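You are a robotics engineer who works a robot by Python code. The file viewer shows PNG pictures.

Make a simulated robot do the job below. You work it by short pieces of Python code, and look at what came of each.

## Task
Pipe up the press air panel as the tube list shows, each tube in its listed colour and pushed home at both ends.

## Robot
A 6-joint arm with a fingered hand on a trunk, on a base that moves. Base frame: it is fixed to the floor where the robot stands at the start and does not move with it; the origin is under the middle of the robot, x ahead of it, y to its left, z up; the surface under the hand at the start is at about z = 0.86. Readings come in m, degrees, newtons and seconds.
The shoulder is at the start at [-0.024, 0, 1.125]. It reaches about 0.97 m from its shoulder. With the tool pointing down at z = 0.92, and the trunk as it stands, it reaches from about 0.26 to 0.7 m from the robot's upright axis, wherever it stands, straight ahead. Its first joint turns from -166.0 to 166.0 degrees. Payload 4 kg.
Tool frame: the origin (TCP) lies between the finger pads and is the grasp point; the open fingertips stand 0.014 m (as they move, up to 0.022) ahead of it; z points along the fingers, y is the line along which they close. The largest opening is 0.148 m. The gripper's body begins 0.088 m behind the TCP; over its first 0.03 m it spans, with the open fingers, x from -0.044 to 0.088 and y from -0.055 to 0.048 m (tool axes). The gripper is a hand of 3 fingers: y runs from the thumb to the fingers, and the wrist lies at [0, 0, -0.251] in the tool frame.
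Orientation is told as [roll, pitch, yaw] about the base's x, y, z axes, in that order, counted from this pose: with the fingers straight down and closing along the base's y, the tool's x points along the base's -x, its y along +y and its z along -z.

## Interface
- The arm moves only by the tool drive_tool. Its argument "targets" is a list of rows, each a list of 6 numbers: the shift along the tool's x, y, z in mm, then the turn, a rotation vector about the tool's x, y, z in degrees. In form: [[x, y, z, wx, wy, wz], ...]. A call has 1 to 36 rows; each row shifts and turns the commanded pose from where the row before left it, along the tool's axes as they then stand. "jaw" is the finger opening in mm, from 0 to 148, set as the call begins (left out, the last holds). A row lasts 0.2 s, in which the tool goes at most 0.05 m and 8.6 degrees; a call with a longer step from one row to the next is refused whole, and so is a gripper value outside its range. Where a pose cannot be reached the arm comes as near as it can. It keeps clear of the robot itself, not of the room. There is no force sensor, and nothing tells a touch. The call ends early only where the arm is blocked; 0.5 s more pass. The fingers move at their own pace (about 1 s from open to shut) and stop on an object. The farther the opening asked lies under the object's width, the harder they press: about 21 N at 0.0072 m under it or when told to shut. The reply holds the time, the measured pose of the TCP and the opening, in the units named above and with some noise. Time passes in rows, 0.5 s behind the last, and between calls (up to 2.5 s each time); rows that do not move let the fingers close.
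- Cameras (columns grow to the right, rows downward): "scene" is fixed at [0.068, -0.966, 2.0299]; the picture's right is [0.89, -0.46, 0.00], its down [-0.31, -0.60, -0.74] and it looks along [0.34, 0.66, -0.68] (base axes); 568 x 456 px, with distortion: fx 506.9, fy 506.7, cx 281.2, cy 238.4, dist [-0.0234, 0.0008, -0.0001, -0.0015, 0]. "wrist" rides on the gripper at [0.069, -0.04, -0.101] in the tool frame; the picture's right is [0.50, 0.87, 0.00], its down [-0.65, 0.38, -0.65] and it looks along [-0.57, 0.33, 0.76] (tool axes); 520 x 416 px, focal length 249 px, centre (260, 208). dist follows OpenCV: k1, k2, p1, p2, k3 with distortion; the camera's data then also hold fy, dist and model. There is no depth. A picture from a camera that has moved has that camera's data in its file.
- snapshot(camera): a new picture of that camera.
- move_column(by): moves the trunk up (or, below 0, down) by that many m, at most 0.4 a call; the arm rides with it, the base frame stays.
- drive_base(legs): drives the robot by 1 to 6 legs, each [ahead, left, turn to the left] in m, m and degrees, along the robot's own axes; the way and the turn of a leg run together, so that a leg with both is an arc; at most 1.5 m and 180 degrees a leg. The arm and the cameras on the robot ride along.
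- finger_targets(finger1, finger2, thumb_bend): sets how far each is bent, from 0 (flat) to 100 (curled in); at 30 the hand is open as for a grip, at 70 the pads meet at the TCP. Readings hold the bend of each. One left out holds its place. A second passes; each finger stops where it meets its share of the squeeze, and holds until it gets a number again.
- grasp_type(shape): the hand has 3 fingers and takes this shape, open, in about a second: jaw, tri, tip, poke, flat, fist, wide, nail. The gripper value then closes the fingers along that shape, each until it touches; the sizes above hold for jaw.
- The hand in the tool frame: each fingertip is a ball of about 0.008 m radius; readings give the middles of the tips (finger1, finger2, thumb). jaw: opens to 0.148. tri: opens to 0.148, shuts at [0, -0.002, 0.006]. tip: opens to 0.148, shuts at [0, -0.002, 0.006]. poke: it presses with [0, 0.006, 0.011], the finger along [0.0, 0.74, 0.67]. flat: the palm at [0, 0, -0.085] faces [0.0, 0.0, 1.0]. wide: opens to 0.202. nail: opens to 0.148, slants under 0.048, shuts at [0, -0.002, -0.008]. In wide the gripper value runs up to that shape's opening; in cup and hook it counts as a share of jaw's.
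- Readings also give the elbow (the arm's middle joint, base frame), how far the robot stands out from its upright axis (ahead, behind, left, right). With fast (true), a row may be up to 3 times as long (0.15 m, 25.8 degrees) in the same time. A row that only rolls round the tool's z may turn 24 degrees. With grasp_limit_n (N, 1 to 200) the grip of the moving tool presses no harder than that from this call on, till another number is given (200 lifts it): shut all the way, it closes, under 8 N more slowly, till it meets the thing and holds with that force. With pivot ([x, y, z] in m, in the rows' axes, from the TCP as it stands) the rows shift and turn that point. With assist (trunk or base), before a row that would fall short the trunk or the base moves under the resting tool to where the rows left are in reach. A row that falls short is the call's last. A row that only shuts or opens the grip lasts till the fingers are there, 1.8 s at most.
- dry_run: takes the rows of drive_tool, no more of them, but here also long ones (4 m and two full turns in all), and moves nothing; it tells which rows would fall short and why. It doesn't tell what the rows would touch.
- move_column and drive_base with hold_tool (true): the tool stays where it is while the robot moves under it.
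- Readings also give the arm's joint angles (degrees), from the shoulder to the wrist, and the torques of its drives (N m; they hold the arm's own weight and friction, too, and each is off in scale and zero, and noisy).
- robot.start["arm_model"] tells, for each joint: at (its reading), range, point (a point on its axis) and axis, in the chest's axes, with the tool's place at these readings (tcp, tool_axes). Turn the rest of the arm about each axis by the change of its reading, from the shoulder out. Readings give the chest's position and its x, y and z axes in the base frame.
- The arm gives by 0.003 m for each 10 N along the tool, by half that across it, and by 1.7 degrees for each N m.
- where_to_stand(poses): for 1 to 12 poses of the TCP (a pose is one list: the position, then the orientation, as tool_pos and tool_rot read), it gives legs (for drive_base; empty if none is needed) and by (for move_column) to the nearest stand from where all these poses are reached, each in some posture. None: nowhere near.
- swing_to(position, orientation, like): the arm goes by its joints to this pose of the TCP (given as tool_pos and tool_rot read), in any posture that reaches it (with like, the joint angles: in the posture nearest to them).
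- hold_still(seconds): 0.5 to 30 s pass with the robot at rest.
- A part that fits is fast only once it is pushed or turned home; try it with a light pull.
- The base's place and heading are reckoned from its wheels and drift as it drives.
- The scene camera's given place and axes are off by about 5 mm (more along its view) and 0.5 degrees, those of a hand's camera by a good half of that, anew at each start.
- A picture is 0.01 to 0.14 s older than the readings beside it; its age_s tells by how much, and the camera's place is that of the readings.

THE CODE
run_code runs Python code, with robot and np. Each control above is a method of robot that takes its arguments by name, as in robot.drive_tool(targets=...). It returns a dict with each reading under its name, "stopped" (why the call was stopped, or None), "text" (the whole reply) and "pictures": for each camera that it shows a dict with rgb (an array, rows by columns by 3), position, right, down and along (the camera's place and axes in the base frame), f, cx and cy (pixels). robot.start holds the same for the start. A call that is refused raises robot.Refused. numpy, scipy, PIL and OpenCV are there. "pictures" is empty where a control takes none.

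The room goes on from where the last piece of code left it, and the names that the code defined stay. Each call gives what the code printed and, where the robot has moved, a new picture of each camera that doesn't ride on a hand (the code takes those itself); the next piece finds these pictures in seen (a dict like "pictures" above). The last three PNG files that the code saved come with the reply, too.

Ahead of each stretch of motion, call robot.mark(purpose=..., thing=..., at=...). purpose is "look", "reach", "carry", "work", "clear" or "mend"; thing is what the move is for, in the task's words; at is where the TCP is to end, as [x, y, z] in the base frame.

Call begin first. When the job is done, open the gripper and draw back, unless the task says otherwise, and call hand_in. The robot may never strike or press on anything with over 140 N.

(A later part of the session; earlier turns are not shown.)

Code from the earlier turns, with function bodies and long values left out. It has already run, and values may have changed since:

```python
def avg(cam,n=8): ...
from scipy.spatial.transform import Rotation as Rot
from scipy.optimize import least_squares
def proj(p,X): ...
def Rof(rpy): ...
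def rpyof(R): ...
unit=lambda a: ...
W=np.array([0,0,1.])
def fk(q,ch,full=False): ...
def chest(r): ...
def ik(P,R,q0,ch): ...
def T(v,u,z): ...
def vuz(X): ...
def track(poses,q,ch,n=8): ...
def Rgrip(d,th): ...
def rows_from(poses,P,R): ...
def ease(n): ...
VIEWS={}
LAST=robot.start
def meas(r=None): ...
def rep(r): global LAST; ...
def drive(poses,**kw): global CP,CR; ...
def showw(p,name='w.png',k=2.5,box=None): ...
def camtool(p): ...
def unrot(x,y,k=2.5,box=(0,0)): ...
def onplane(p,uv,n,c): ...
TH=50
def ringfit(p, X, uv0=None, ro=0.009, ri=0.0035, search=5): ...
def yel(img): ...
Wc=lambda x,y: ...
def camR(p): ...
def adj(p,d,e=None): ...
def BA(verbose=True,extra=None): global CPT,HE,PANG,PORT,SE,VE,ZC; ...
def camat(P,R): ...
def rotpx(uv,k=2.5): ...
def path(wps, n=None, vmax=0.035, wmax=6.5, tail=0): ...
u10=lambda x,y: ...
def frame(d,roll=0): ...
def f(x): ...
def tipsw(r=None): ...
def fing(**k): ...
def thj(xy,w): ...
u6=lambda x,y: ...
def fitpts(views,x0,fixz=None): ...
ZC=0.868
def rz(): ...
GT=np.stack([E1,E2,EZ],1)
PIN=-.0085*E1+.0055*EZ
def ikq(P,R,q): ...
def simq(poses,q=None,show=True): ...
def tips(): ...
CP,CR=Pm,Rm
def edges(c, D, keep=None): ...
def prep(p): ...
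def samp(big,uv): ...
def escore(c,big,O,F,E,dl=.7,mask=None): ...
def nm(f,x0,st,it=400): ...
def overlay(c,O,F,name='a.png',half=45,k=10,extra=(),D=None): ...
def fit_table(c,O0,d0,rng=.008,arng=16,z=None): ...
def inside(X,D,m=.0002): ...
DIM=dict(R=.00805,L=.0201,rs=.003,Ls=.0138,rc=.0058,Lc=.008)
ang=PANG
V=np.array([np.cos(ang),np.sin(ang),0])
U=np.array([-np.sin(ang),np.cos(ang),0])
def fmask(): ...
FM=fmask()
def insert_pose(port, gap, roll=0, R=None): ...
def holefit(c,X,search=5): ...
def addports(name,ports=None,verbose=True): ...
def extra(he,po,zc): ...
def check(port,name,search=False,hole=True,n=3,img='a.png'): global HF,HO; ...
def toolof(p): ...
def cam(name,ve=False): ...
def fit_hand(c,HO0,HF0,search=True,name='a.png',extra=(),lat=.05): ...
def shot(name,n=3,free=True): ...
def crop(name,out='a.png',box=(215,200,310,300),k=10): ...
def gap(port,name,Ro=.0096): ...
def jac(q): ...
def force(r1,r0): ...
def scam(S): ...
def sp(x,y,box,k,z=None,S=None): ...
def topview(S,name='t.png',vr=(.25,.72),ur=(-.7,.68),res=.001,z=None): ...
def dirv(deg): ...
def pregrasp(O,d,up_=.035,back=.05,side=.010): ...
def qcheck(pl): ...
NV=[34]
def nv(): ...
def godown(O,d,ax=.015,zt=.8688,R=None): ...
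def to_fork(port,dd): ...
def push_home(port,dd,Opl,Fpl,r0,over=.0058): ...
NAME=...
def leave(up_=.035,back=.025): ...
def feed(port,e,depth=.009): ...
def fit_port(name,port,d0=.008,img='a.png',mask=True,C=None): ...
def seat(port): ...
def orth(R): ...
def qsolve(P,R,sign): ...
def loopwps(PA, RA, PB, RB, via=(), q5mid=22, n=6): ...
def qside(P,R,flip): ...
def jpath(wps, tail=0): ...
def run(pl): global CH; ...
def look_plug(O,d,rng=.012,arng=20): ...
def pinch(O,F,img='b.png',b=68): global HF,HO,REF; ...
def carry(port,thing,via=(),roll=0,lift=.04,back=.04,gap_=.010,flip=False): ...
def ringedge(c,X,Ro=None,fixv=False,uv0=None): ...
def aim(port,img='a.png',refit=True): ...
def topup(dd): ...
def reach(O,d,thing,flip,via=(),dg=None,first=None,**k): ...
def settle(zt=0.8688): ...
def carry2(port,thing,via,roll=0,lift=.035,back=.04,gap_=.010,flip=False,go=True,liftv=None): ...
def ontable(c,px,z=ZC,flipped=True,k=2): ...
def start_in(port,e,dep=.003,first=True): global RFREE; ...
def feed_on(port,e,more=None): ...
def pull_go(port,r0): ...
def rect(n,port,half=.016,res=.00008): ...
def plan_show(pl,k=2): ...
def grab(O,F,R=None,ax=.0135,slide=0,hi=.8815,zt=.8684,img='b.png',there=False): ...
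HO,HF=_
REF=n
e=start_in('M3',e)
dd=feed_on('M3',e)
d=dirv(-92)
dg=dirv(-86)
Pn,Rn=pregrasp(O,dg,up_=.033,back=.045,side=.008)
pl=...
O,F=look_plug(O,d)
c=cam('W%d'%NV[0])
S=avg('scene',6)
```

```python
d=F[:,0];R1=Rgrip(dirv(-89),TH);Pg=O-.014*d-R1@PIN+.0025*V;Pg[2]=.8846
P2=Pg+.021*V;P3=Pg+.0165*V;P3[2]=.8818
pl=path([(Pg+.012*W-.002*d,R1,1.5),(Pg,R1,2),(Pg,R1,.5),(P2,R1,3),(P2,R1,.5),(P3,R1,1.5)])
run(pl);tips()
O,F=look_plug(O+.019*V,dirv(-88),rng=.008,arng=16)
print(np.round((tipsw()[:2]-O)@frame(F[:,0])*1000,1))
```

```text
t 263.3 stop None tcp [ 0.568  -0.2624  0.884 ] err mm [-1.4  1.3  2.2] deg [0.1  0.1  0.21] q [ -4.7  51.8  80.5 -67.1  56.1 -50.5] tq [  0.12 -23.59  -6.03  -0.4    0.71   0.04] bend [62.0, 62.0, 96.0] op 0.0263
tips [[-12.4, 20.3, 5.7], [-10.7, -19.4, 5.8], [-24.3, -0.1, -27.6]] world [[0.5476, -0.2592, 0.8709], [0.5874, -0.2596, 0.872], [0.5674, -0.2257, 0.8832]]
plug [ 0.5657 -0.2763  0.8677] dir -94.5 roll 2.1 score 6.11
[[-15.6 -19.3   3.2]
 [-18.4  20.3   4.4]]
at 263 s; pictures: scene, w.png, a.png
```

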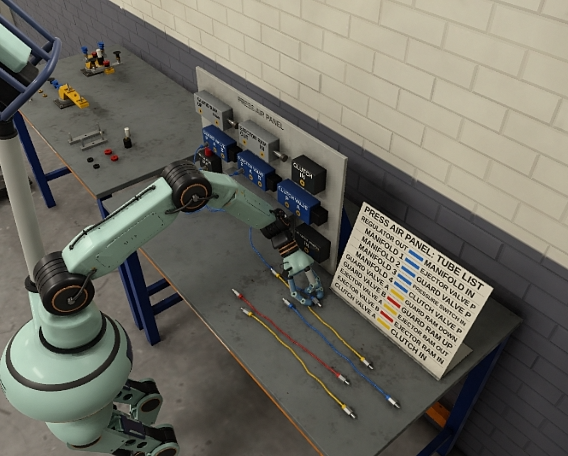

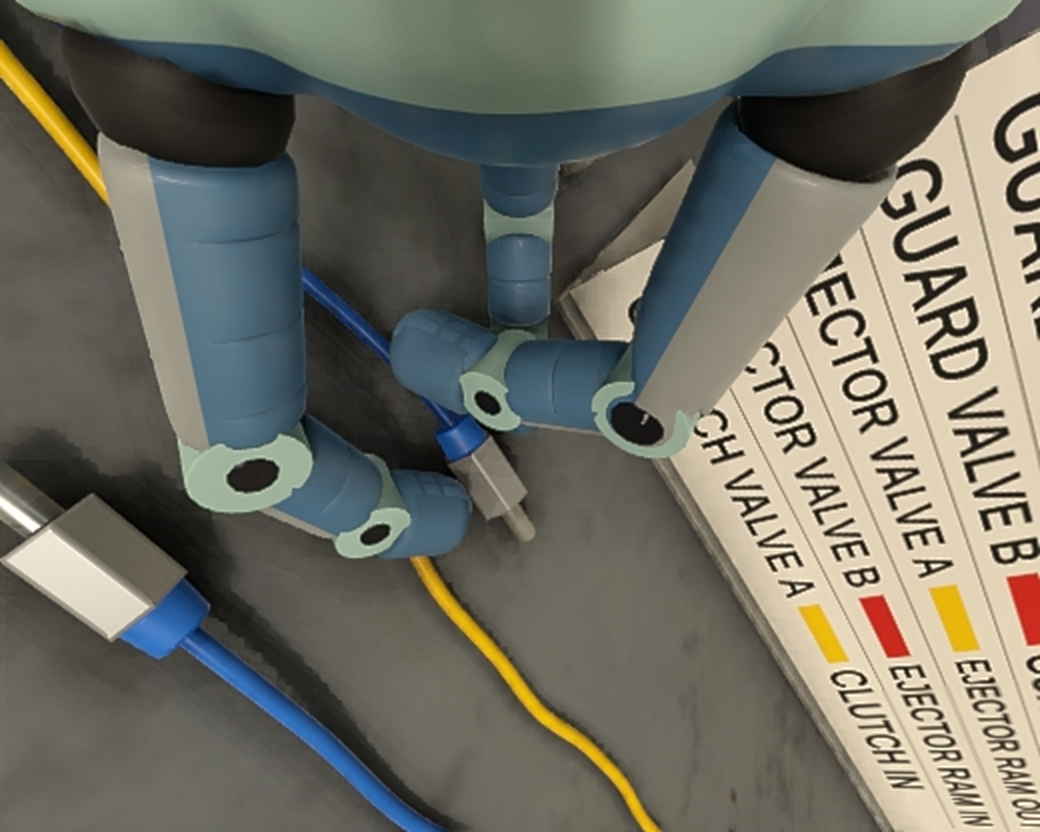

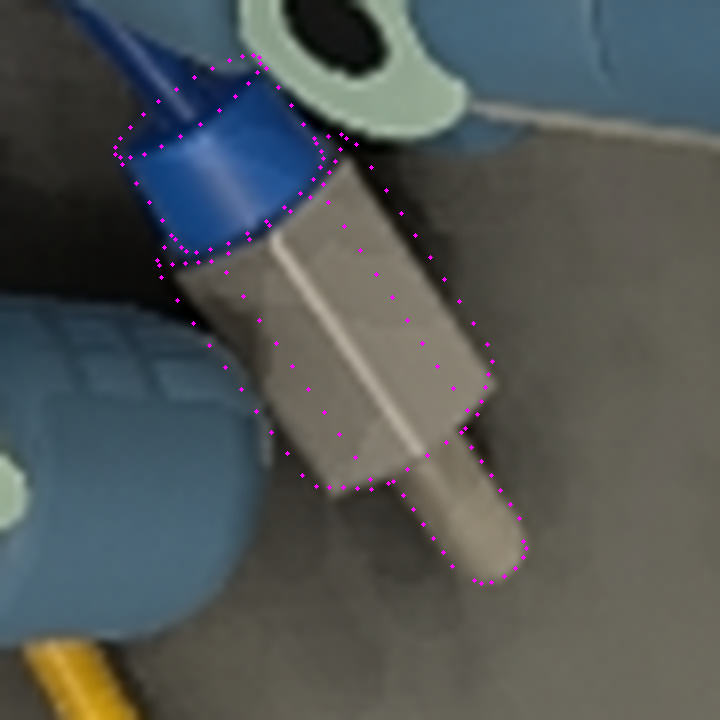

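```python
def fit_table(c,O0,d0,rng=.008,arng=16,z=None):
    big=prep(c);z=z or ZC;y0=np.arctan2(d0[1],d0[0]);O0=np.r_[O0[:2],z]
    def pose(x):
        F=frame([np.cos(x[2]),np.sin(x[2]),0],x[3]);ro=abs((np.degrees(x[3])+30)%60-30);return np.r_[x[:2],z-.007+.00808*np.cos(np.radians(30-ro))]+.012*F[:,0],F
    best=[]
    for ro in np.radians([0,20,-20]):
        x=np.r_[(O0-.012*unit(d0))[:2],y0,ro];O,F=pose(x);E=edges((c['position']-O)@F,DIM)
        g=sorted(((escore(c,big,*pose(x+[a,b,np.radians(t),0]),E,1.4),a,b,t) for a in np.arange(-rng,rng+1e-6,.0013) for b in np.arange(-rng,rng+1e-6,.0013) for t in np.arange(-arng,arng+1,4)),reverse=True)[:3]
        for _,a,b,t in g:
            y=x+[a,b,np.radians(t),0]
            for it in range(2):
                O,F=pose(y);E=edges((c['position']-O)@F,DIM);y,s=nm(lambda y:escore(c,big,*pose(y),E),y,[.0005,.0005,.03,.08])
            best.append((s,y))
    s,y=max(best,key=lambda t:t[0]);O,F=pose(y);print('plug',vuz(O),'dir',round(np.degrees(y[2]-ang),1),'roll',round(np.degrees(y[3]),1),'score',round(s,2));return O,F
O,F=look_plug(O,F[:,0],rng=.004,arng=12)
print(np.round((tipsw()[:2]-O)@frame(F[:,0])*1000,1))
c=cam('W%d'%NV[0]);print([vuz(ontable(c,p,.862)) for p in[(422,565),(450,610)]])
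```

```text
plug [ 0.565  -0.2758  0.8687] dir -94.3 roll -23.8 score 7.68
[[-15.3 -18.6   2.2]
 [-17.9  21.    3.3]]
[array([ 0.5379, -0.2709,  0.862 ]), array([ 0.5351, -0.2859,  0.862 ])]
at 263 s; pictures: w.png, a.png
```

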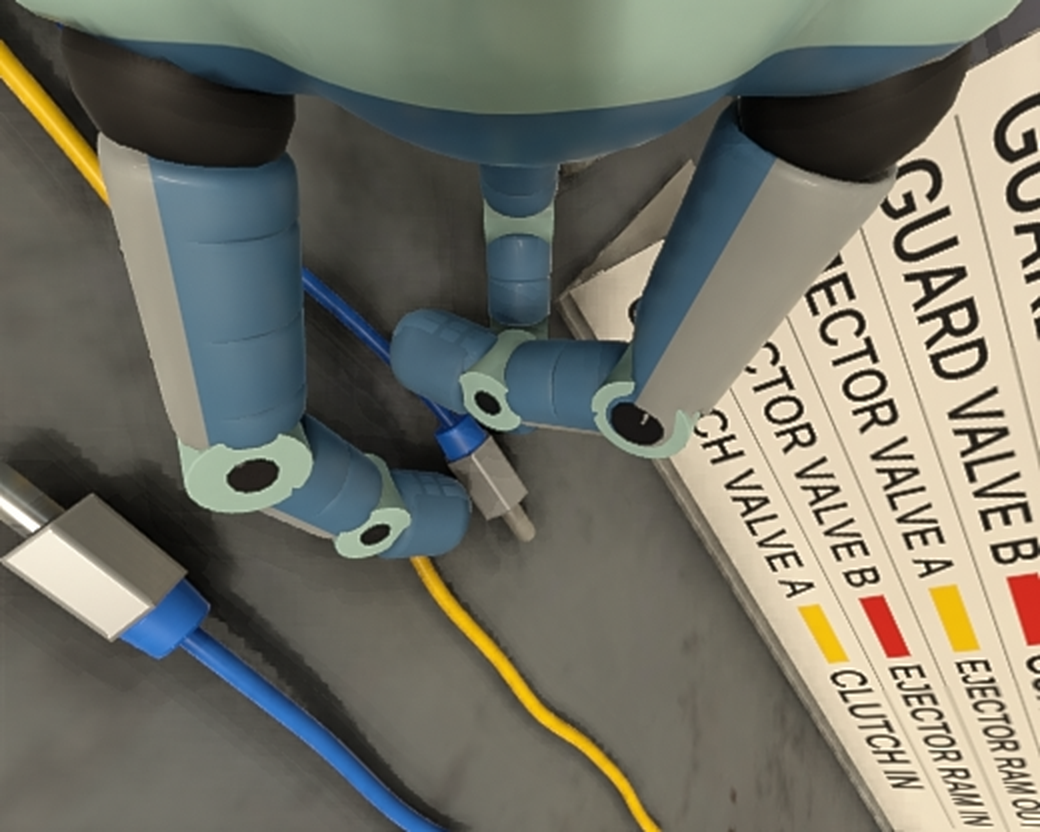

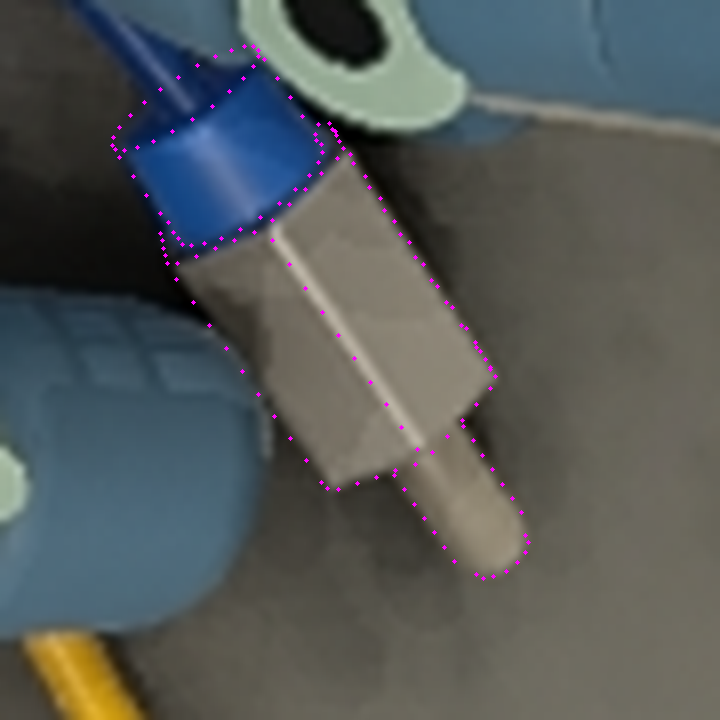

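```python
grab(O,F,R=Rgrip(dirv(-92),TH),there=True,ax=.013)
```

```text
wrist [ 0.5727 -0.072   1.0428] cam [ 0.4988 -0.2101  0.9771] q [ -5.  53.   0.  78. -65.  58. -51.]
t 264.1 stop None tcp [ 0.5657 -0.2621  0.8837] err mm [-0.2  2.   2.2] deg [0.   0.1  0.01] q [ -4.8  52.7  78.2 -64.6  58.5 -50.8] tq [ -0.59 -23.81  -5.74  -0.33   0.69   0.03] bend [62.0, 62.0, 96.0] op 0.0264
open [[-15.7, -20.8, 2.9], [-16.9, 19.0, 3.0]]
t 265.0 stop None tcp [ 0.5658 -0.262   0.8835] err mm [-0.2  2.1  2. ] deg [0.   0.1  0.01] q [ -4.8  52.8  78.2 -64.6  58.5 -50.8] tq [ -0.21 -24.25  -5.64  -0.42   0.62   0.06] bend [65.0, 65.0, 95.0] op 0.0252
tips [[-8.0, 14.6, 6.1], [-8.7, -15.0, 6.6], [-24.3, -0.1, -27.6]] world [[0.5512, -0.2611, 0.8735], [0.5807, -0.262, 0.8726], [0.5671, -0.2253, 0.8826]]
tips z 0.8728 sink -4.4
t 265.9 stop None tcp [ 0.5646 -0.2624  0.8789] err mm [-1.4  1.7  1.8] deg [0.   0.1  0.01] q [ -4.8  53.2  78.1 -64.7  58.3 -50.5] tq [ -0.44 -22.77  -5.27  -0.23   0.3    0.07] bend [65.0, 65.0, 94.0] op 0.0261
settled [[-13.3, -16.1, 0.1], [-14.0, 13.0, 0.6]]
t 267.1 stop None tcp [ 0.5656 -0.263   0.8807] err mm [-0.3  1.1  3.6] deg [-0.1   0.    0.11] q [ -4.8  53.1  78.1 -64.8  58.4 -50.4] tq [ -0.67 -21.12  -4.02   0.31   0.16   0.08] bend [65.0, 65.0, 95.0] op 0.027
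tips [[-7.9, 13.0, 7.4], [-7.1, -13.3, 8.0], [-24.3, -0.1, -27.6]] world [[0.5526, -0.2632, 0.8699], [0.5789, -0.2651, 0.8701], [0.567, -0.2263, 0.8798]]
tip distance 26.3
held: score 7.65 pitch up -0.0 yaw left -4.0 roll -25.9; pinch in plug frame [-15.3  -0.2   1.7] tip(tool) [ 9.9  2.5 31. ] spread [0.1, 0.1, 0.0, 0.0]
at 267 s; pictures: scene, b.png
```

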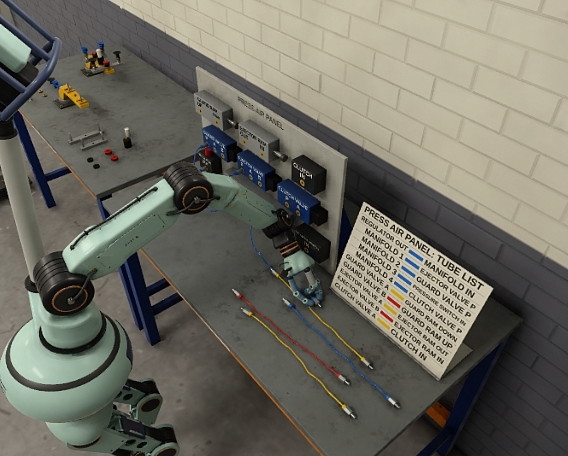

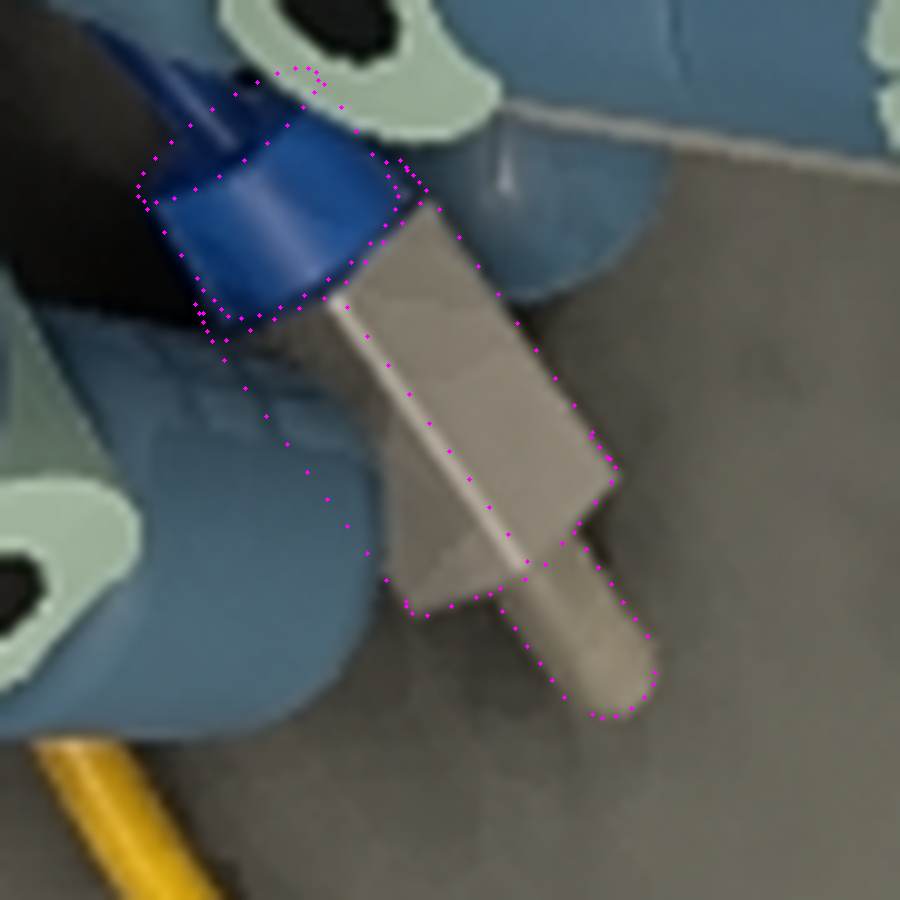

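```python
Pi,Ri=insert_pose('PS',.010,0)
pl,QQ=jpath([(CP+.03*W-.003*V,CR,2,False),(T(.53,-.20,.935),None,1,None),(Pi-.045*V,Ri,1,True),(Pi,Ri,2.5,True)],tail=1)
plan_show(pl)
for P,R in pl[:14:2]: print(np.round(vuz(P+R@[-.05,0,-.06]),3),np.round(vuz(P+R@[.05,0,-.06]),3))
```

```text
rows 26 q min [  -5.   25.   78.  -65.  -29. -156.] max [ 10.  53. 121. -44.  59. -51.] end [   8.   30.  113.  -46.  -27. -152.] pitch [40. 42. 50. 58. 61. 56. 48. 41. 40.]
[ 0.565 -0.264  0.884] wrist [ 0.572 -0.072  1.045] cam [ 0.498 -0.21   0.979] dir -92 pitch 0
[ 0.563 -0.264  0.9  ] wrist [ 0.569 -0.072  1.063] cam [ 0.496 -0.211  0.996] dir -92 pitch 0
[ 0.559 -0.257  0.91 ] wrist [ 0.554 -0.077  1.085] cam [ 0.492 -0.217  1.012] dir -86 pitch -4
[ 0.553 -0.245  0.915] wrist [ 0.529 -0.086  1.108] cam [ 0.486 -0.227  1.024] dir -77 pitch -10
[ 0.547 -0.233  0.921] wrist [ 0.501 -0.098  1.127] cam [ 0.482 -0.237  1.032] dir -66 pitch -16
[ 0.54  -0.219  0.927] wrist [ 0.471 -0.111  1.142] cam [ 0.478 -0.244  1.037] dir -54 pitch -19
[ 0.533 -0.205  0.933] wrist [ 0.44  -0.123  1.151] cam [ 0.476 -0.247  1.04 ] dir -41 pitch -21
[ 0.534 -0.189  0.938] wrist [ 0.415 -0.135  1.152] cam [ 0.482 -0.245  1.041] dir -28 pitch -19
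[ 0.54  -0.173  0.943] wrist [ 0.395 -0.143  1.145] cam [ 0.492 -0.238  1.042] dir -16 pitch -14
[ 0.546 -0.157  0.947] wrist [ 0.378 -0.149  1.133] cam [ 0.5   -0.227  1.044] dir -6 pitch -8
[ 0.552 -0.143  0.951] wrist [ 0.367 -0.152  1.119] cam [ 0.506 -0.216  1.046] dir 1 pitch -2
[ 0.57  -0.138  0.952] wrist [ 0.378 -0.152  1.113] cam [ 0.523 -0.211  1.048] dir 4 pitch 0
[ 0.59  -0.138  0.952] wrist [ 0.399 -0.152  1.113] cam [ 0.544 -0.211  1.048] dir 4 pitch 0
[ 0.598 -0.138  0.952] wrist [ 0.407 -0.152  1.113] cam [ 0.552 -0.211  1.048] dir 4 pitch 0
[ 0.598 -0.138  0.952] wrist [ 0.407 -0.152  1.113] cam [ 0.552 -0.211  1.048] dir 4 pitch 0
[ 0.617 -0.22   0.922] [ 0.517 -0.216  0.922]
[ 0.615 -0.219  0.939] [ 0.515 -0.217  0.939]
[ 0.608 -0.21   0.95 ] [ 0.508 -0.217  0.954]
[ 0.596 -0.195  0.957] [ 0.499 -0.219  0.965]
[ 0.581 -0.179  0.966] [ 0.491 -0.222  0.974]
[ 0.563 -0.163  0.976] [ 0.483 -0.223  0.981]
[ 0.544 -0.148  0.985] [ 0.477 -0.223  0.985]
at 267 s; pictures: none, as the robot has not moved
```

```python
robot.mark(purpose='carry',thing='blue tube, second end to '+NAME['PS'],at=[float(x) for x in Pi])
run(pl);tips();e=aim('PS')
showw(cam('W%d'%NV[0]),k=2)
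```

```text
t 272.7 stop None tcp [ 0.5974 -0.1385  0.9538] err mm [-0.9 -0.1  1.8] deg [ 0.11 -0.09  0.1 ] q [   8.1   30.   113.7  -46.9  -26.7 -151.5] tq [  0.38 -19.52  -4.79   0.31  -0.75   0.05] bend [64.0, 64.0, 95.0] op 0.0263
tips [[-10.9, 14.6, 8.8], [-11.1, -11.4, 8.2], [-24.3, -0.1, -27.6]] world [[0.5982, -0.1531, 0.9398], [0.5958, -0.1272, 0.94], [0.5608, -0.1411, 0.9529]]
held: score 4.08 pitch up -3.5 yaw left -5.8 roll -37.1; pinch in plug frame [-16.1   0.   -1.5] tip(tool) [ 7.7  3.8 31.8] spread []
W116 ring R 9.84 n 72 ring-map [-0.2  0.8  0.5] size-plane -0.4 tip shift [-0.7 -1.3 -2.2] 
port - tip mm [11.2   1.97  1.54] axis left -1.7 up -3.4 deg
at 273 s; pictures: scene, a.png, w.png
```

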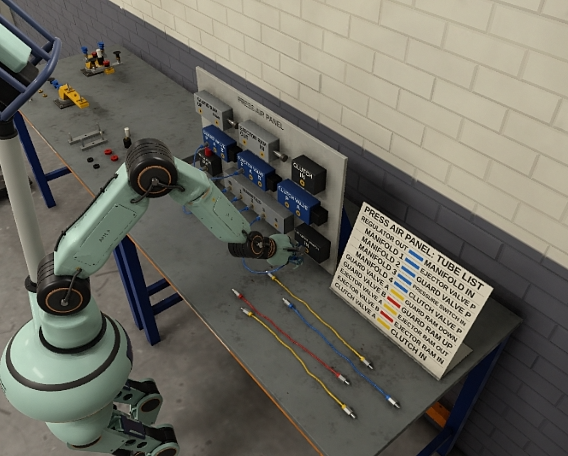

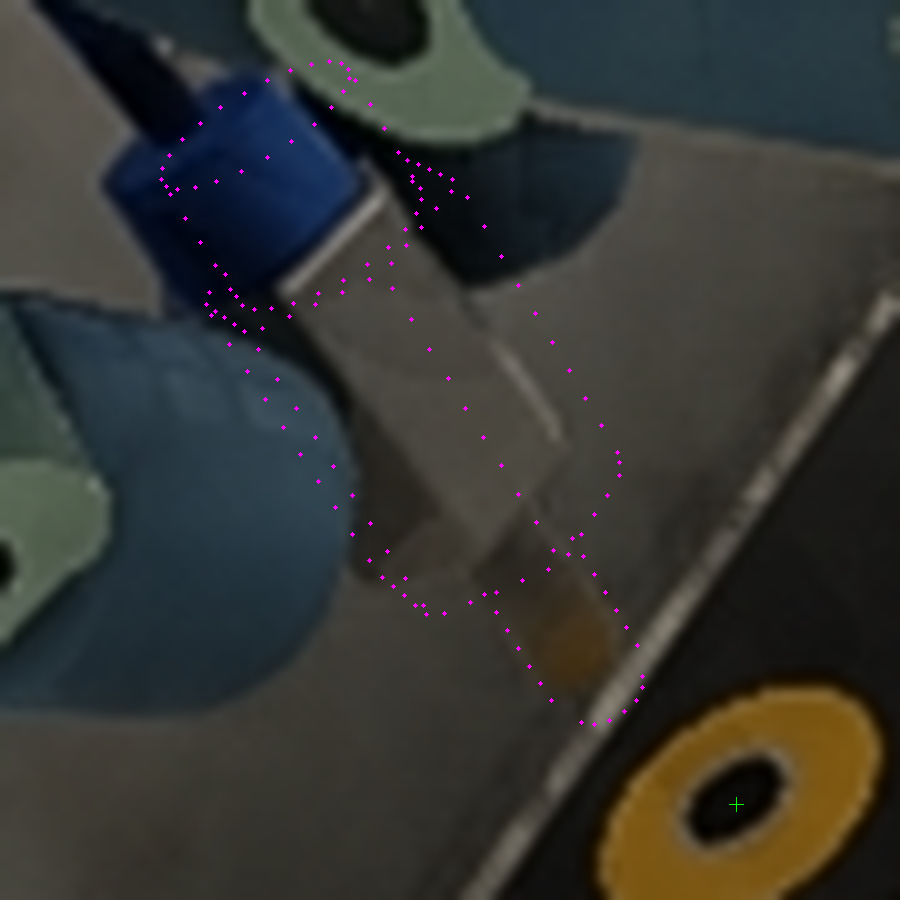

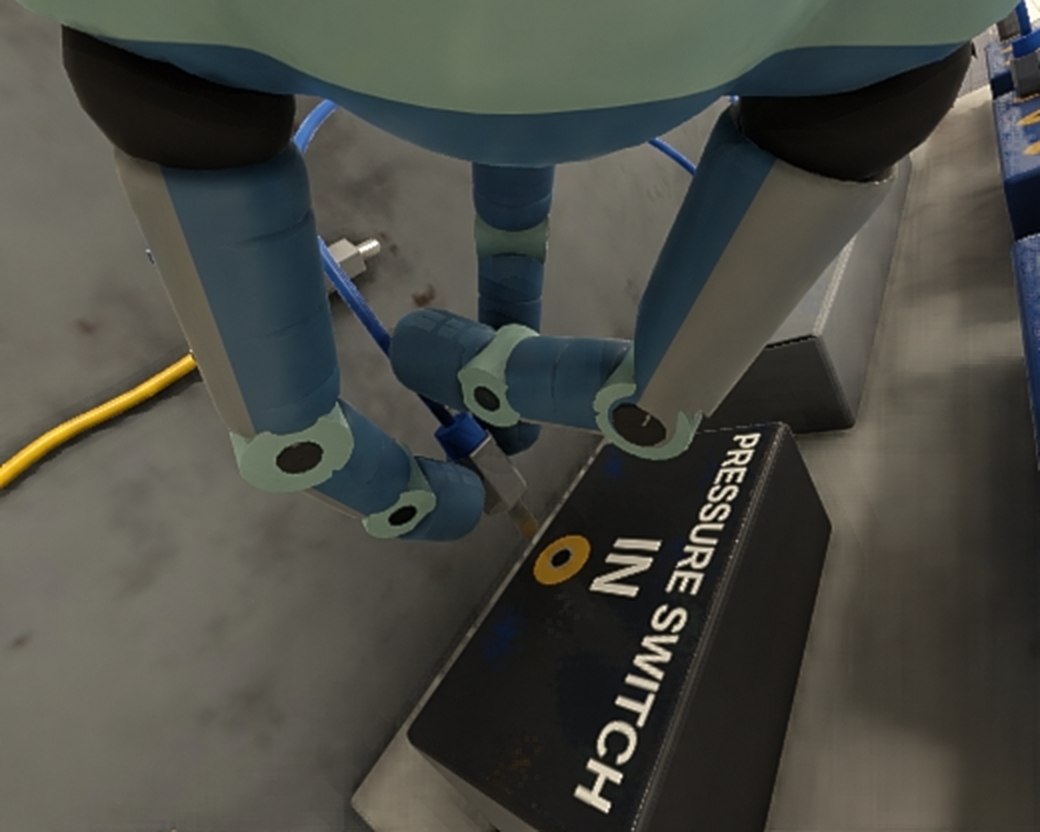

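```python
def refit(n,base,img='a.png',extra=(),lat=.2,rolls=(-20,-10,0,10,20,30),old=None):
    # base = (HO,HF) and view in which they were fitted; the plug is first carried along with the fingertips
    c=cam(n);big=prep(c);P,R=c['T'];t=np.array(c['r']['fingertips']);mid=P+R@(t[0]+t[1])/2
    HO0,HF0,ref=base;dm=(t[0]+t[1])/2-np.mean(VIEWS[ref]['r']['fingertips'][:2],0);O0,F0=P+R@(HO0+.8*dm),frame(R@HF0[:,0])
    def pose(x):
        F=F0@Rot.from_rotvec([0,x[4],x[5]]).as_matrix()@Rot.from_rotvec([x[3],0,0]).as_matrix();return O0-.012*F0[:,0]+F0@x[:3]+.012*F[:,0],F
    def mk(x):
        O,F=pose(x);E=edges((c['position']-O)@F,DIM);uv=np.round(proj(c,O+E[0]@F.T)).astype(int);return E,1.-FM[uv[:,1],uv[:,0]]
    lt=np.cross(W,F0[:,0]);lt=unit(R@(t[1]-t[0]))
    def sc(x,E,m,dl=.7):
        O,F=pose(x);q=O+F[:,0]*((mid-O)@F[:,0]);return escore(c,big,O,F,E,dl,m)-lat*(((mid-q)@lt)/.001)**2-.05*((x[4]**2+x[5]**2)/.07**2)
    out=[]
    for ro in np.radians(rolls):
        E,m=mk(np.array([0,0,0,ro,0,0]))
        g=sorted(((sc(np.array([a,0,b,ro,t1,0]),E,m,1.4),a,b,t1) for a in np.arange(-3,3.1,1)*1e-3 for b in np.arange(-4,4.1,1)*1e-3 for t1 in np.radians(np.arange(-9,10,3))),reverse=True)[:2]
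        for _,a,b,t1 in g:
            x=np.array([a,0,b,ro,t1,0])
            for it in range(2): E,m=mk(x);x,s=nm(lambda y:sc(y,E,m),x,[.0005]*3+[.05,.025,.025],400)
            out.append((s,x))
    out.sort(key=lambda t:-t[0]);Fn=R@Rgrip([1,0,0],TH).T
    for s,x in out[:4]:
        O,F=pose(x);a=Fn.T@F[:,0];print('score %.2f pitch %.1f yaw %.1f roll %.0f'%(s,np.degrees(np.arcsin(a[2])),np.degrees(np.arctan2(a[1],a[0])),np.degrees(x[3])),'pinch',np.round((mid-O)@frame(F[:,0])*1000,1),'tip(tool)',np.round(R.T@(O+.0138*F[:,0]-P)@GT*1000,1))
    O,F=pose(out[0][1]);c2=dict(c);overlay(c2,O,F,img,extra=extra);return R.T@(O-P),R.T@F
c0=cam(REF);b0=fit_hand(c0,HO,HF,name=None)
n=nv();shot(n,8)
h=refit(n,(*b0,REF));crop(n,'b.png',box=(205,195,295,285),k=10)
```

```text
held: score 7.45 pitch up 0.3 yaw left -4.0 roll -26.8; pinch in plug frame [-15.5  -0.5   2. ] tip(tool) [ 9.8  2.4 31.3] spread [0.0, 0.1, 0.1, 0.7]
score 6.28 pitch -0.4 yaw -4.6 roll -21 pinch [-15.    0.2   1.3] tip(tool) [ 6.3  4.1 31.4]
score 6.23 pitch 4.4 yaw -5.3 roll 39 pinch [-14.8   0.6   0.3] tip(tool) [ 8.7  4.8 29. ]
score 6.23 pitch 3.5 yaw -4.9 roll -25 pinch [-14.7   0.3   0.9] tip(tool) [ 7.9  4.4 29.7]
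score 6.09 pitch 1.6 yaw -5.2 roll 24 pinch [-15.2  -0.4   2.6] tip(tool) [ 6.2  3.9 31.8]
at 273 s; pictures: a.png, b.png
```

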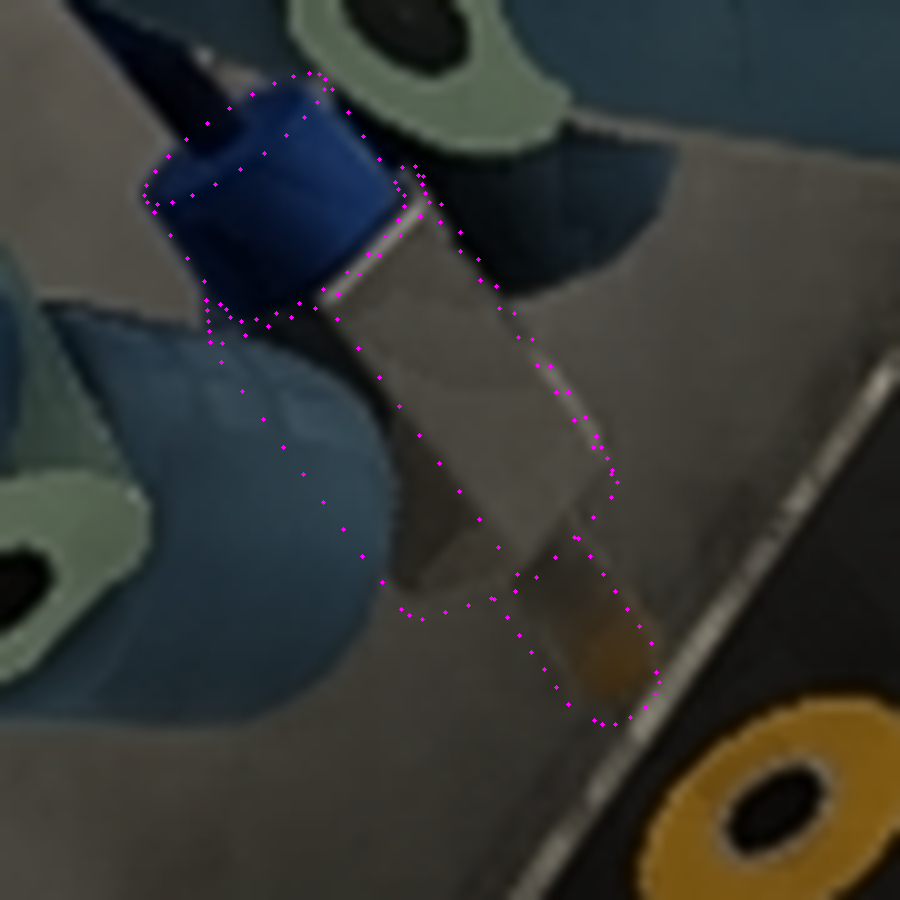

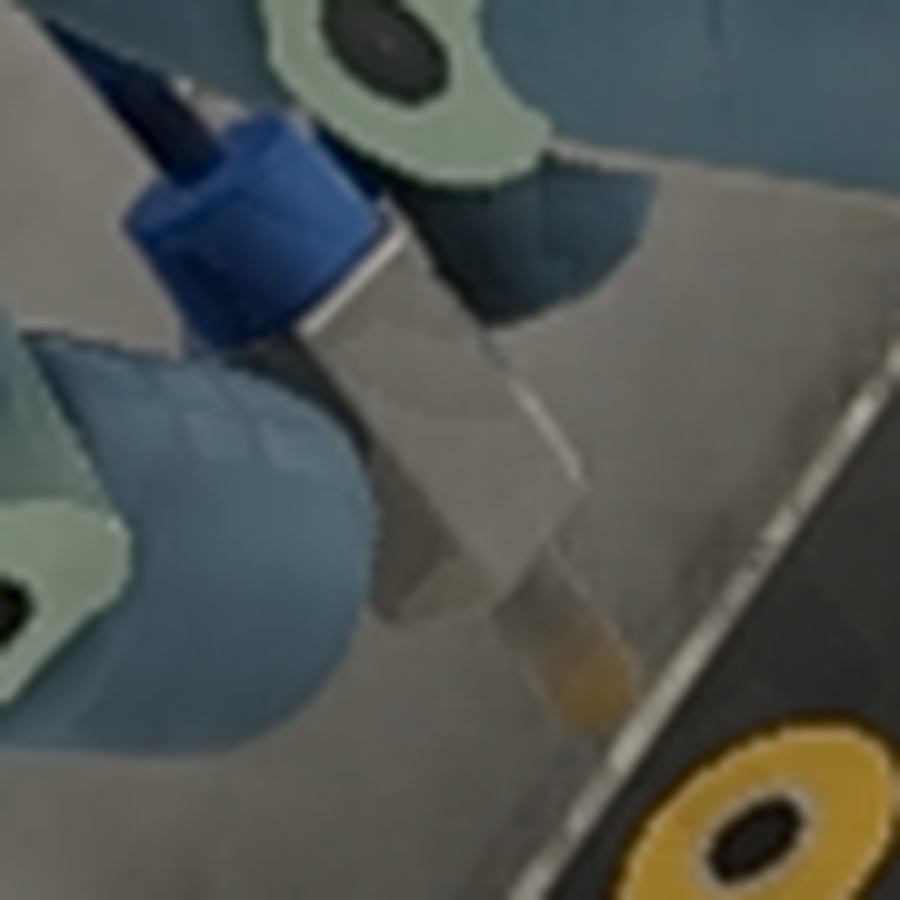

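```python
HO,HF=h;REF=n
e=aim('PS',refit=False)
robot.mark(purpose='work',thing='push the tube home in '+NAME['PS'],at=[float(x) for x in CP+e+.009*V])
lat=e-(e@V)*V;g=e@V-.003
RFREE=drive([(CP+lat+k*g*V,CR) for k in(.5,.85,1)])
n=nv();shot(n,8);h=refit(n,(HO,HF,REF));crop(n,'b.png',box=(205,195,295,285),k=10)
```

```text
W118 ring R 9.84 n 72 ring-map [-0.2  0.8  0.5] size-plane -0.4 tip shift [0. 0. 0.] 
port - tip mm [12.33  2.36  2.4 ] axis left -0.5 up -0.4 deg
t 273.8 stop None tcp [ 0.6074 -0.1367  0.9548] err mm [-0.3 -0.6  0.4] deg [ 0.22 -0.28 -0.  ] q [   7.4   30.6  112.1  -47.1  -25.8 -150.6] tq [  0.59 -19.89  -4.99   0.31  -0.71   0.04] bend [64.0, 64.0, 96.0] op 0.0263
score 6.61 pitch 2.4 yaw -4.5 roll 34 pinch [-14.8   0.1   1.4] tip(tool) [ 7.2  3.9 30.5]
score 6.60 pitch 2.3 yaw -4.5 roll 34 pinch [-14.9   0.1   1.4] tip(tool) [ 7.2  3.9 30.5]
score 6.58 pitch 3.1 yaw -4.5 roll -26 pinch [-14.9  -0.    1.5] tip(tool) [ 7.5  3.9 30.4]
score 6.58 pitch 3.0 yaw -4.6 roll -26 pinch [-14.8   0.1   1.2] tip(tool) [ 7.6  4.  30.2]
at 274 s; pictures: scene, a.png, b.png
```

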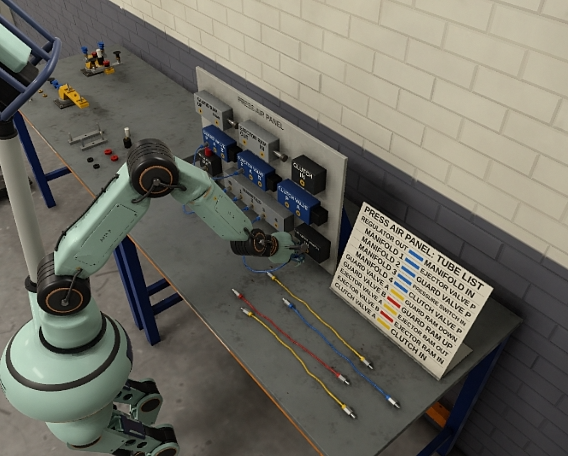

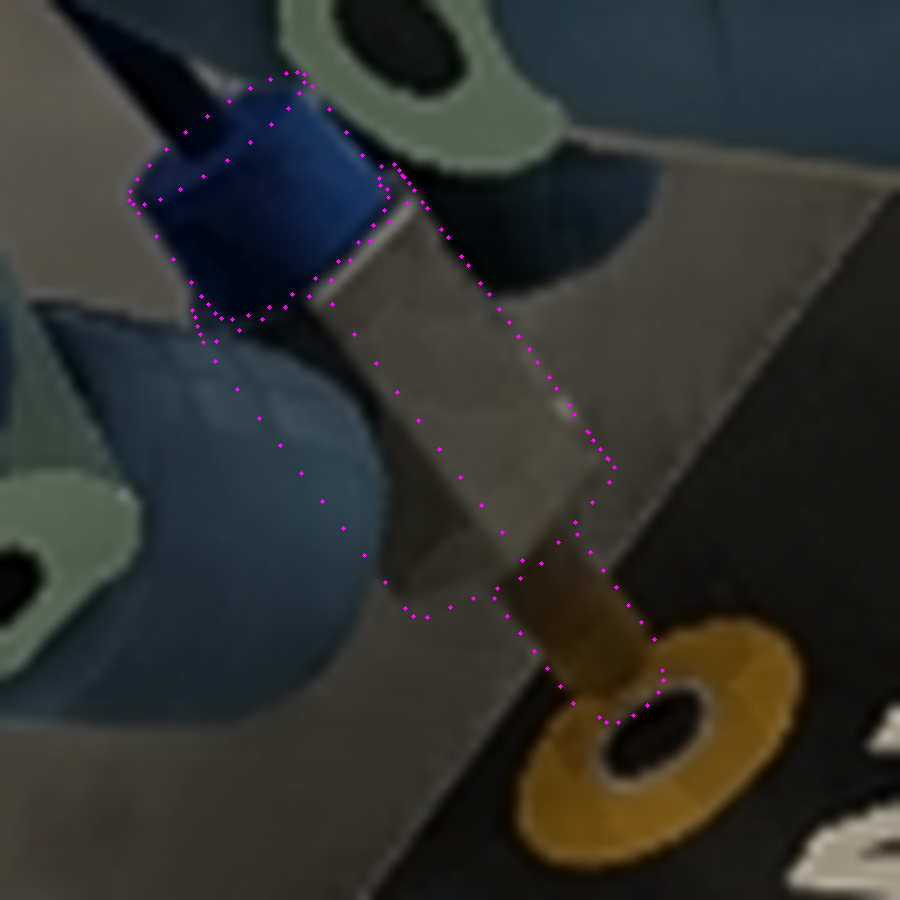

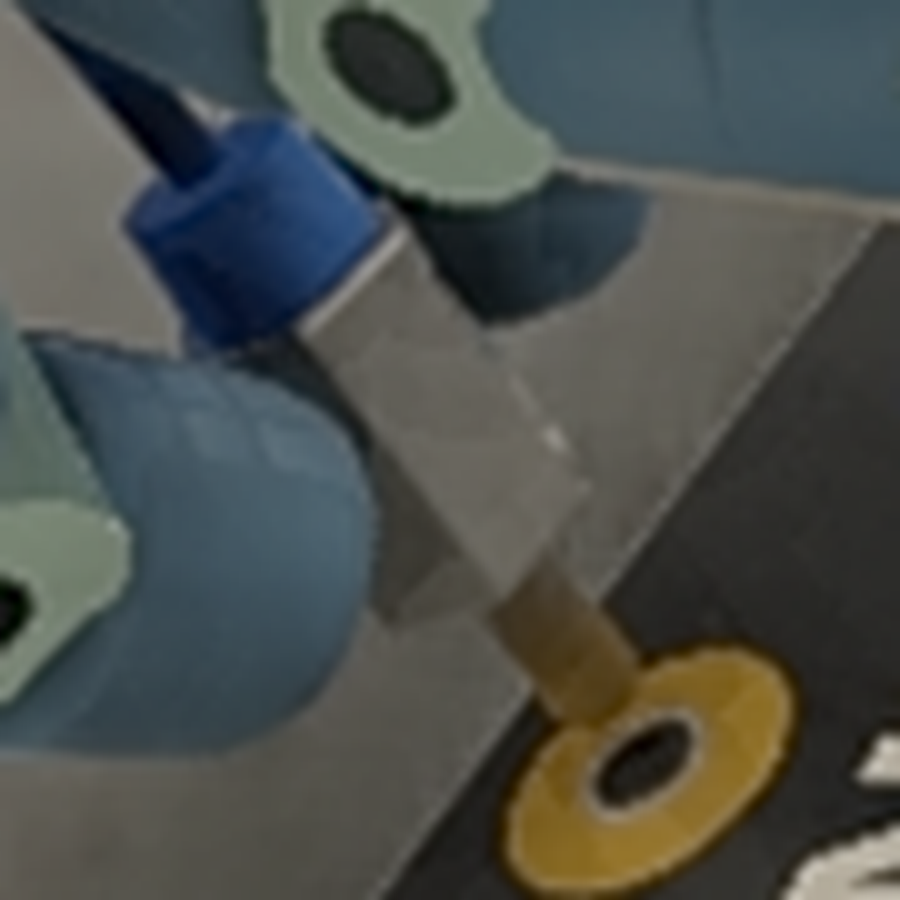

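```python
def px(X,Y,box=(205,195),k=10): return np.array([519-(box[0]+X/k-.5),415-(box[1]+Y/k-.5)])
c=cam(n);P,R=c['T'];O0,F0=P+R@h[0],R@h[1]
obs={'A':px(303,333),'B':px(405,235),'C':px(588,487),'D':px(497,600),'E':px(388,628),'tip':px(598,698),'rear':px(205,168)}
def verts(O,F):
    return [O-L*F[:,0]+.00805*(np.cos(a)*F[:,1]+np.sin(a)*F[:,2]) for L in(0,.0201) for a in np.radians(np.arange(0,360,60))]
uv=proj(c,np.array(verts(O0,F0)));idx={k:int(np.argmin(np.linalg.norm(uv-obs[k],axis=1))) for k in 'ABCDE'};print(idx,{k:np.round(obs[k]-uv[i],1) for k,i in idx.items()})
t=np.array(LAST['fingertips']);mid=P+R@(t[0]+t[1])/2;Fn=R@Rgrip([1,0,0],TH).T
def pose(x):
    F=F0@Rot.from_rotvec(x[3:]).as_matrix();return O0+F0@x[:3],F
def res(x,w=1):
    O,F=pose(x);vv=verts(O,F);pts=[vv[idx[k]] for k in 'ABCDE']+[O+.0138*F[:,0],O-.0281*F[:,0]]
    r=(proj(c,np.array(pts))-np.array([obs[k] for k in list('ABCDE')+['tip','rear']])).ravel()/.5
    m=(mid-O)@frame(F[:,0]);a=Fn.T@F[:,0]
    return np.r_[r,w*(m[1]+.0003)/.0008,w*(m[2]-.0018)/.0015,w*np.degrees(a[2])/3,w*(np.degrees(a[1])+4)/3]
for w in(.01,1):
    s=least_squares(res,np.zeros(6),args=(w,),x_scale=[.001]*3+[.02]*3);O1,F1=pose(s.x);a=Fn.T@F1[:,0]
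    print(w,'res',np.round(s.fun,1),'pitch %.1f yaw %.1f'%(np.degrees(a[2]),np.degrees(a[1])),np.round((mid-O1)@frame(F1[:,0])*1000,1),np.round(R.T@(O1+.0138*F1[:,0]-P)@GT*1000,1))
HO,HF=R.T@(O1-P),R.T@F1;e=aim('PS',refit=False)
```

```text
{'A': 8, 'B': 6, 'C': 0, 'D': 2, 'E': 3} {'A': array([-5.7,  2.7]), 'B': array([ 0.5, -3.9]), 'C': array([ 1.7, -1.9]), 'D': array([-3.8,  4.1]), 'E': array([-1. ,  0.7])}
0.01 res [ 1.1  0.2  1.3  4.2  2.8  4.2  1.6 -0.  -0.8 -1.2 -1.2 -3.5 -4.6 -3.7 -0.1  0.1  0.  -0. ] pitch 5.3 yaw -7.7 [-18.7  -7.3  12.8] [ 3.5 -1.  41. ]
1 res [ 0.7 -1.2  1.4  6.9  2.4  5.2  0.3 -2.7 -0.2 -2.8 -1.2 -4.  -3.  -1.6 -3.   2.6  0.3 -0.4] pitch 1.0 yaw -5.1 [-16.9  -2.7   5.8] [ 4.9  1.7 35.6]
W120 ring R 9.78 n 66 ring-map [0.  0.7 1.3] size-plane 0.1 tip shift [0. 0. 0.] 
port - tip mm [ 0.88 -2.94  5.3 ] axis left -1.1 up 1.2 deg
at 274 s; pictures: a.png
```

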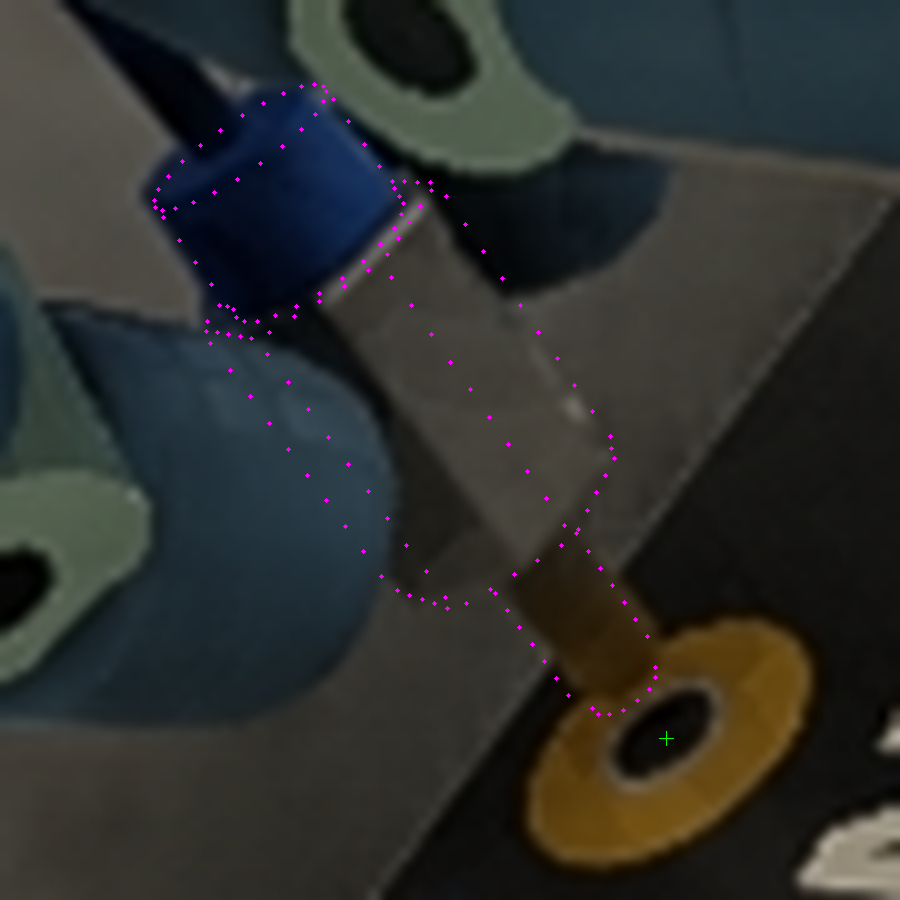

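```python
def fit_table(c,O0,d0,rng=.008,arng=16,z=None):
    big=prep(c);z=z or ZC;y0=np.arctan2(d0[1],d0[0]);O0=np.r_[O0[:2],z]
    def pose(x):
        F=frame([np.cos(x[2]),np.sin(x[2]),0],x[3]);return np.r_[x[:2],z]+.012*F[:,0],F
    best=[]
    for ro in np.radians([0,20,-20]):
        x=np.r_[(O0-.012*unit(d0))[:2],y0,ro];O,F=pose(x);E=edges((c['position']-O)@F,DIM)
        g=sorted(((escore(c,big,*pose(x+[a,b,np.radians(t),0]),E,1.4),a,b,t) for a in np.arange(-rng,rng+1e-6,.0013) for b in np.arange(-rng,rng+1e-6,.0013) for t in np.arange(-arng,arng+1,4)),reverse=True)[:3]
        for _,a,b,t in g:
            y=x+[a,b,np.radians(t),0]
            for it in range(2):
                O,F=pose(y);E=edges((c['position']-O)@F,DIM);y,s=nm(lambda y:escore(c,big,*pose(y),E),y,[.0005,.0005,.03,.08])
            best.append((s,y))
    s,y=max(best,key=lambda t:t[0]);O,F=pose(y);print('plug',vuz(O),'dir',round(np.degrees(y[2]-ang),1),'roll',round(np.degrees(y[3]),1),'score',round(s,2));return O,F
def verts(O,F):
    return [O-L*F[:,0]+.00805*(np.cos(a)*F[:,1]+np.sin(a)*F[:,2]) for L in(0,.0201) for a in np.radians(np.arange(30,390,60))]
uv=proj(c,np.array(verts(O0,F0)));idx={k:int(np.argmin(np.linalg.norm(uv-obs[k],axis=1))) for k in 'ABCDE'};print(idx,{k:np.round(obs[k]-uv[i],1) for k,i in idx.items()})
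for w in(.01,1):
    s=least_squares(res,np.zeros(6),args=(w,),x_scale=[.001]*3+[.02]*3);O1,F1=pose(s.x);a=Fn.T@F1[:,0]
    print(w,'res',np.round(s.fun,1),'pitch %.1f yaw %.1f'%(np.degrees(a[2]),np.degrees(a[1])),np.round((mid-O1)@frame(F1[:,0])*1000,1),np.round(R.T@(O1+.0138*F1[:,0]-P)@GT*1000,1))
HO,HF=R.T@(O1-P),R.T@F1;e=aim('PS',refit=False)
```

```text
{'A': 7, 'B': 6, 'C': 0, 'D': 1, 'E': 2} {'A': array([ 0.9, -1.3]), 'B': array([ 0.2, -1.1]), 'C': array([2. , 1.6]), 'D': array([2.6, 0.4]), 'E': array([1.8, 2.4])}
0.01 res [ 0.1  0.4  0.9  0.5 -0.2 -1.9 -0.8  0.6 -0.1 -0.5  0.4  1.  -0.4  0.  -0.   0.  -0.   0. ] pitch -1.5 yaw -2.2 [-15.8  -1.8   4.4] [ 4.   1.  34.5]
1 res [ 0.1  0.2  0.8  0.7 -0.5 -2.  -1.   0.1  0.1 -0.8  0.4  1.   0.1  0.6 -0.7  0.7 -0.8  0.8] pitch -2.3 yaw -1.7 [-15.   -0.8   2.9] [ 4.3  1.6 33.1]
W121 ring R 9.78 n 66 ring-map [0.1 0.7 1.3] size-plane 0.2 tip shift [0. 0. 0.] 
port - tip mm [ 3.2  -2.8   4.14] axis left 2.3 up -2.1 deg
at 274 s; pictures: a.png
```

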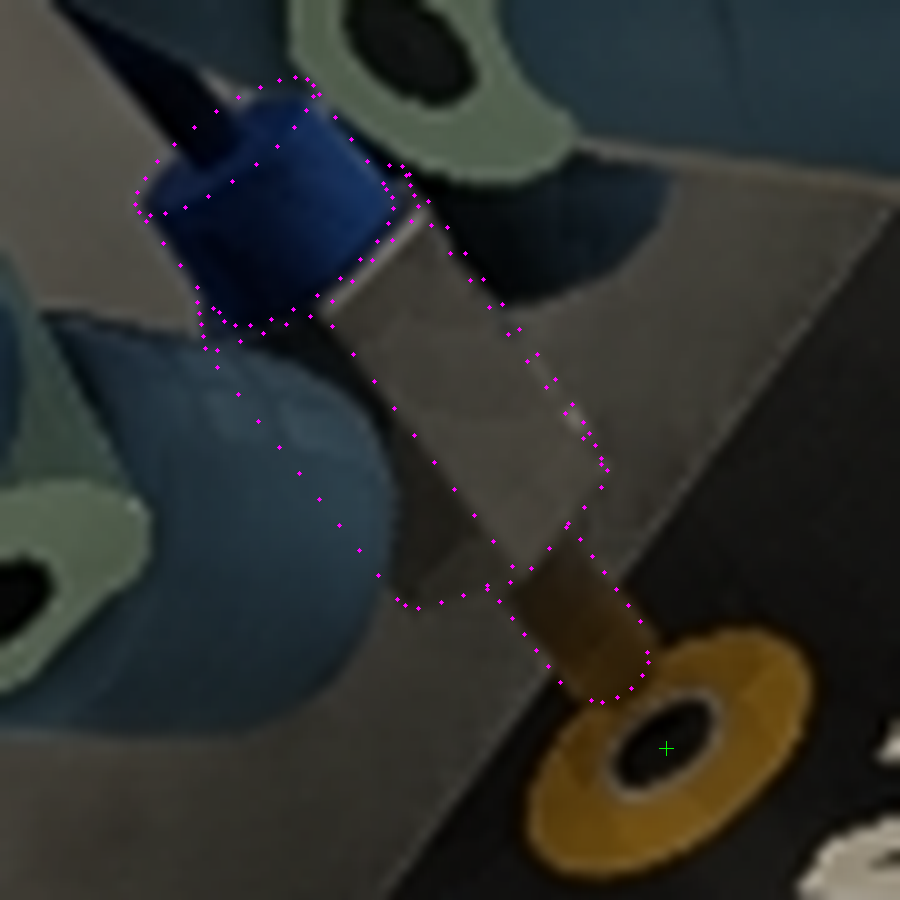

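```python
n=nv();shot(n,10);c=cam(n);P,R=c['T'];big=prep(c);O0,F0=P+R@HO,R@HF;mid=P+R@(t[0]+t[1])/2
def mk(x):
    O,F=pose(x);E=edges((c['position']-O)@F,DIM);uv=np.round(proj(c,O+E[0]@F.T)).astype(int);return E,(1.-FM[uv[:,1],uv[:,0]])*(E[0][:,0]<.0115)
def sc(x,E,m,dl=.6):
    O,F=pose(x);q=(mid-O)@frame(F[:,0]);a=Fn.T@F[:,0]
    return escore(c,big,O,F,E,dl,m)-.05*(((q[1]+.0003)/.0008)**2+((q[2]-.0018)/.0015)**2+(np.degrees(a[2])/3)**2+((np.degrees(a[1])+4)/3)**2)
out=[];rs=np.random.RandomState(0)
for i in range(8):
    x=rs.randn(6)*([.0005]*3+[.03,.015,.015])*(i>0)
    for it in range(2):E,m=mk(x);x,s=nm(lambda y:sc(y,E,m),x,[.0003]*3+[.03,.015,.015],500)
    O1,F1=pose(x);a=Fn.T@F1[:,0];out.append((s,x));print('%.2f pitch %.1f yaw %.1f'%(s,np.degrees(a[2]),np.degrees(a[1])),np.round((mid-O1)@frame(F1[:,0])*1000,1),np.round(R.T@(O1+.0138*F1[:,0]-P)@GT*1000,1))
O1,F1=pose(max(out,key=lambda t:t[0])[1]);HO,HF=R.T@(O1-P),R.T@F1;e=aim('PS',refit=False)
```

```text
6.42 pitch 1.1 yaw -3.6 [-15.   -0.5   2.2] [ 6.2  2.9 31.7]
6.16 pitch -1.2 yaw -2.3 [-15.2  -0.5   2.1] [ 5.5  2.3 32.4]
6.16 pitch -1.2 yaw -2.2 [-15.1  -0.4   2. ] [ 5.5  2.3 32.3]
6.39 pitch 1.0 yaw -3.5 [-15.   -0.5   2.3] [ 6.1  2.8 31.7]
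6.20 pitch -1.1 yaw -2.2 [-15.2  -0.6   2.3] [ 5.4  2.1 32.6]
6.41 pitch 1.0 yaw -3.6 [-15.   -0.6   2.4] [ 6.1  2.9 31.8]
6.39 pitch 0.8 yaw -3.3 [-15.1  -0.7   2.5] [ 6.   2.6 32. ]
6.45 pitch 0.8 yaw -3.4 [-15.   -0.6   2.4] [ 6.   2.7 31.8]
W123 ring R 9.78 n 66 ring-map [0.1 0.7 1.3] size-plane 0.1 tip shift [0. 0. 0.] 
port - tip mm [ 2.96 -1.77  2.06] axis left 0.7 up 0.9 deg
at 274 s; pictures: a.png
```

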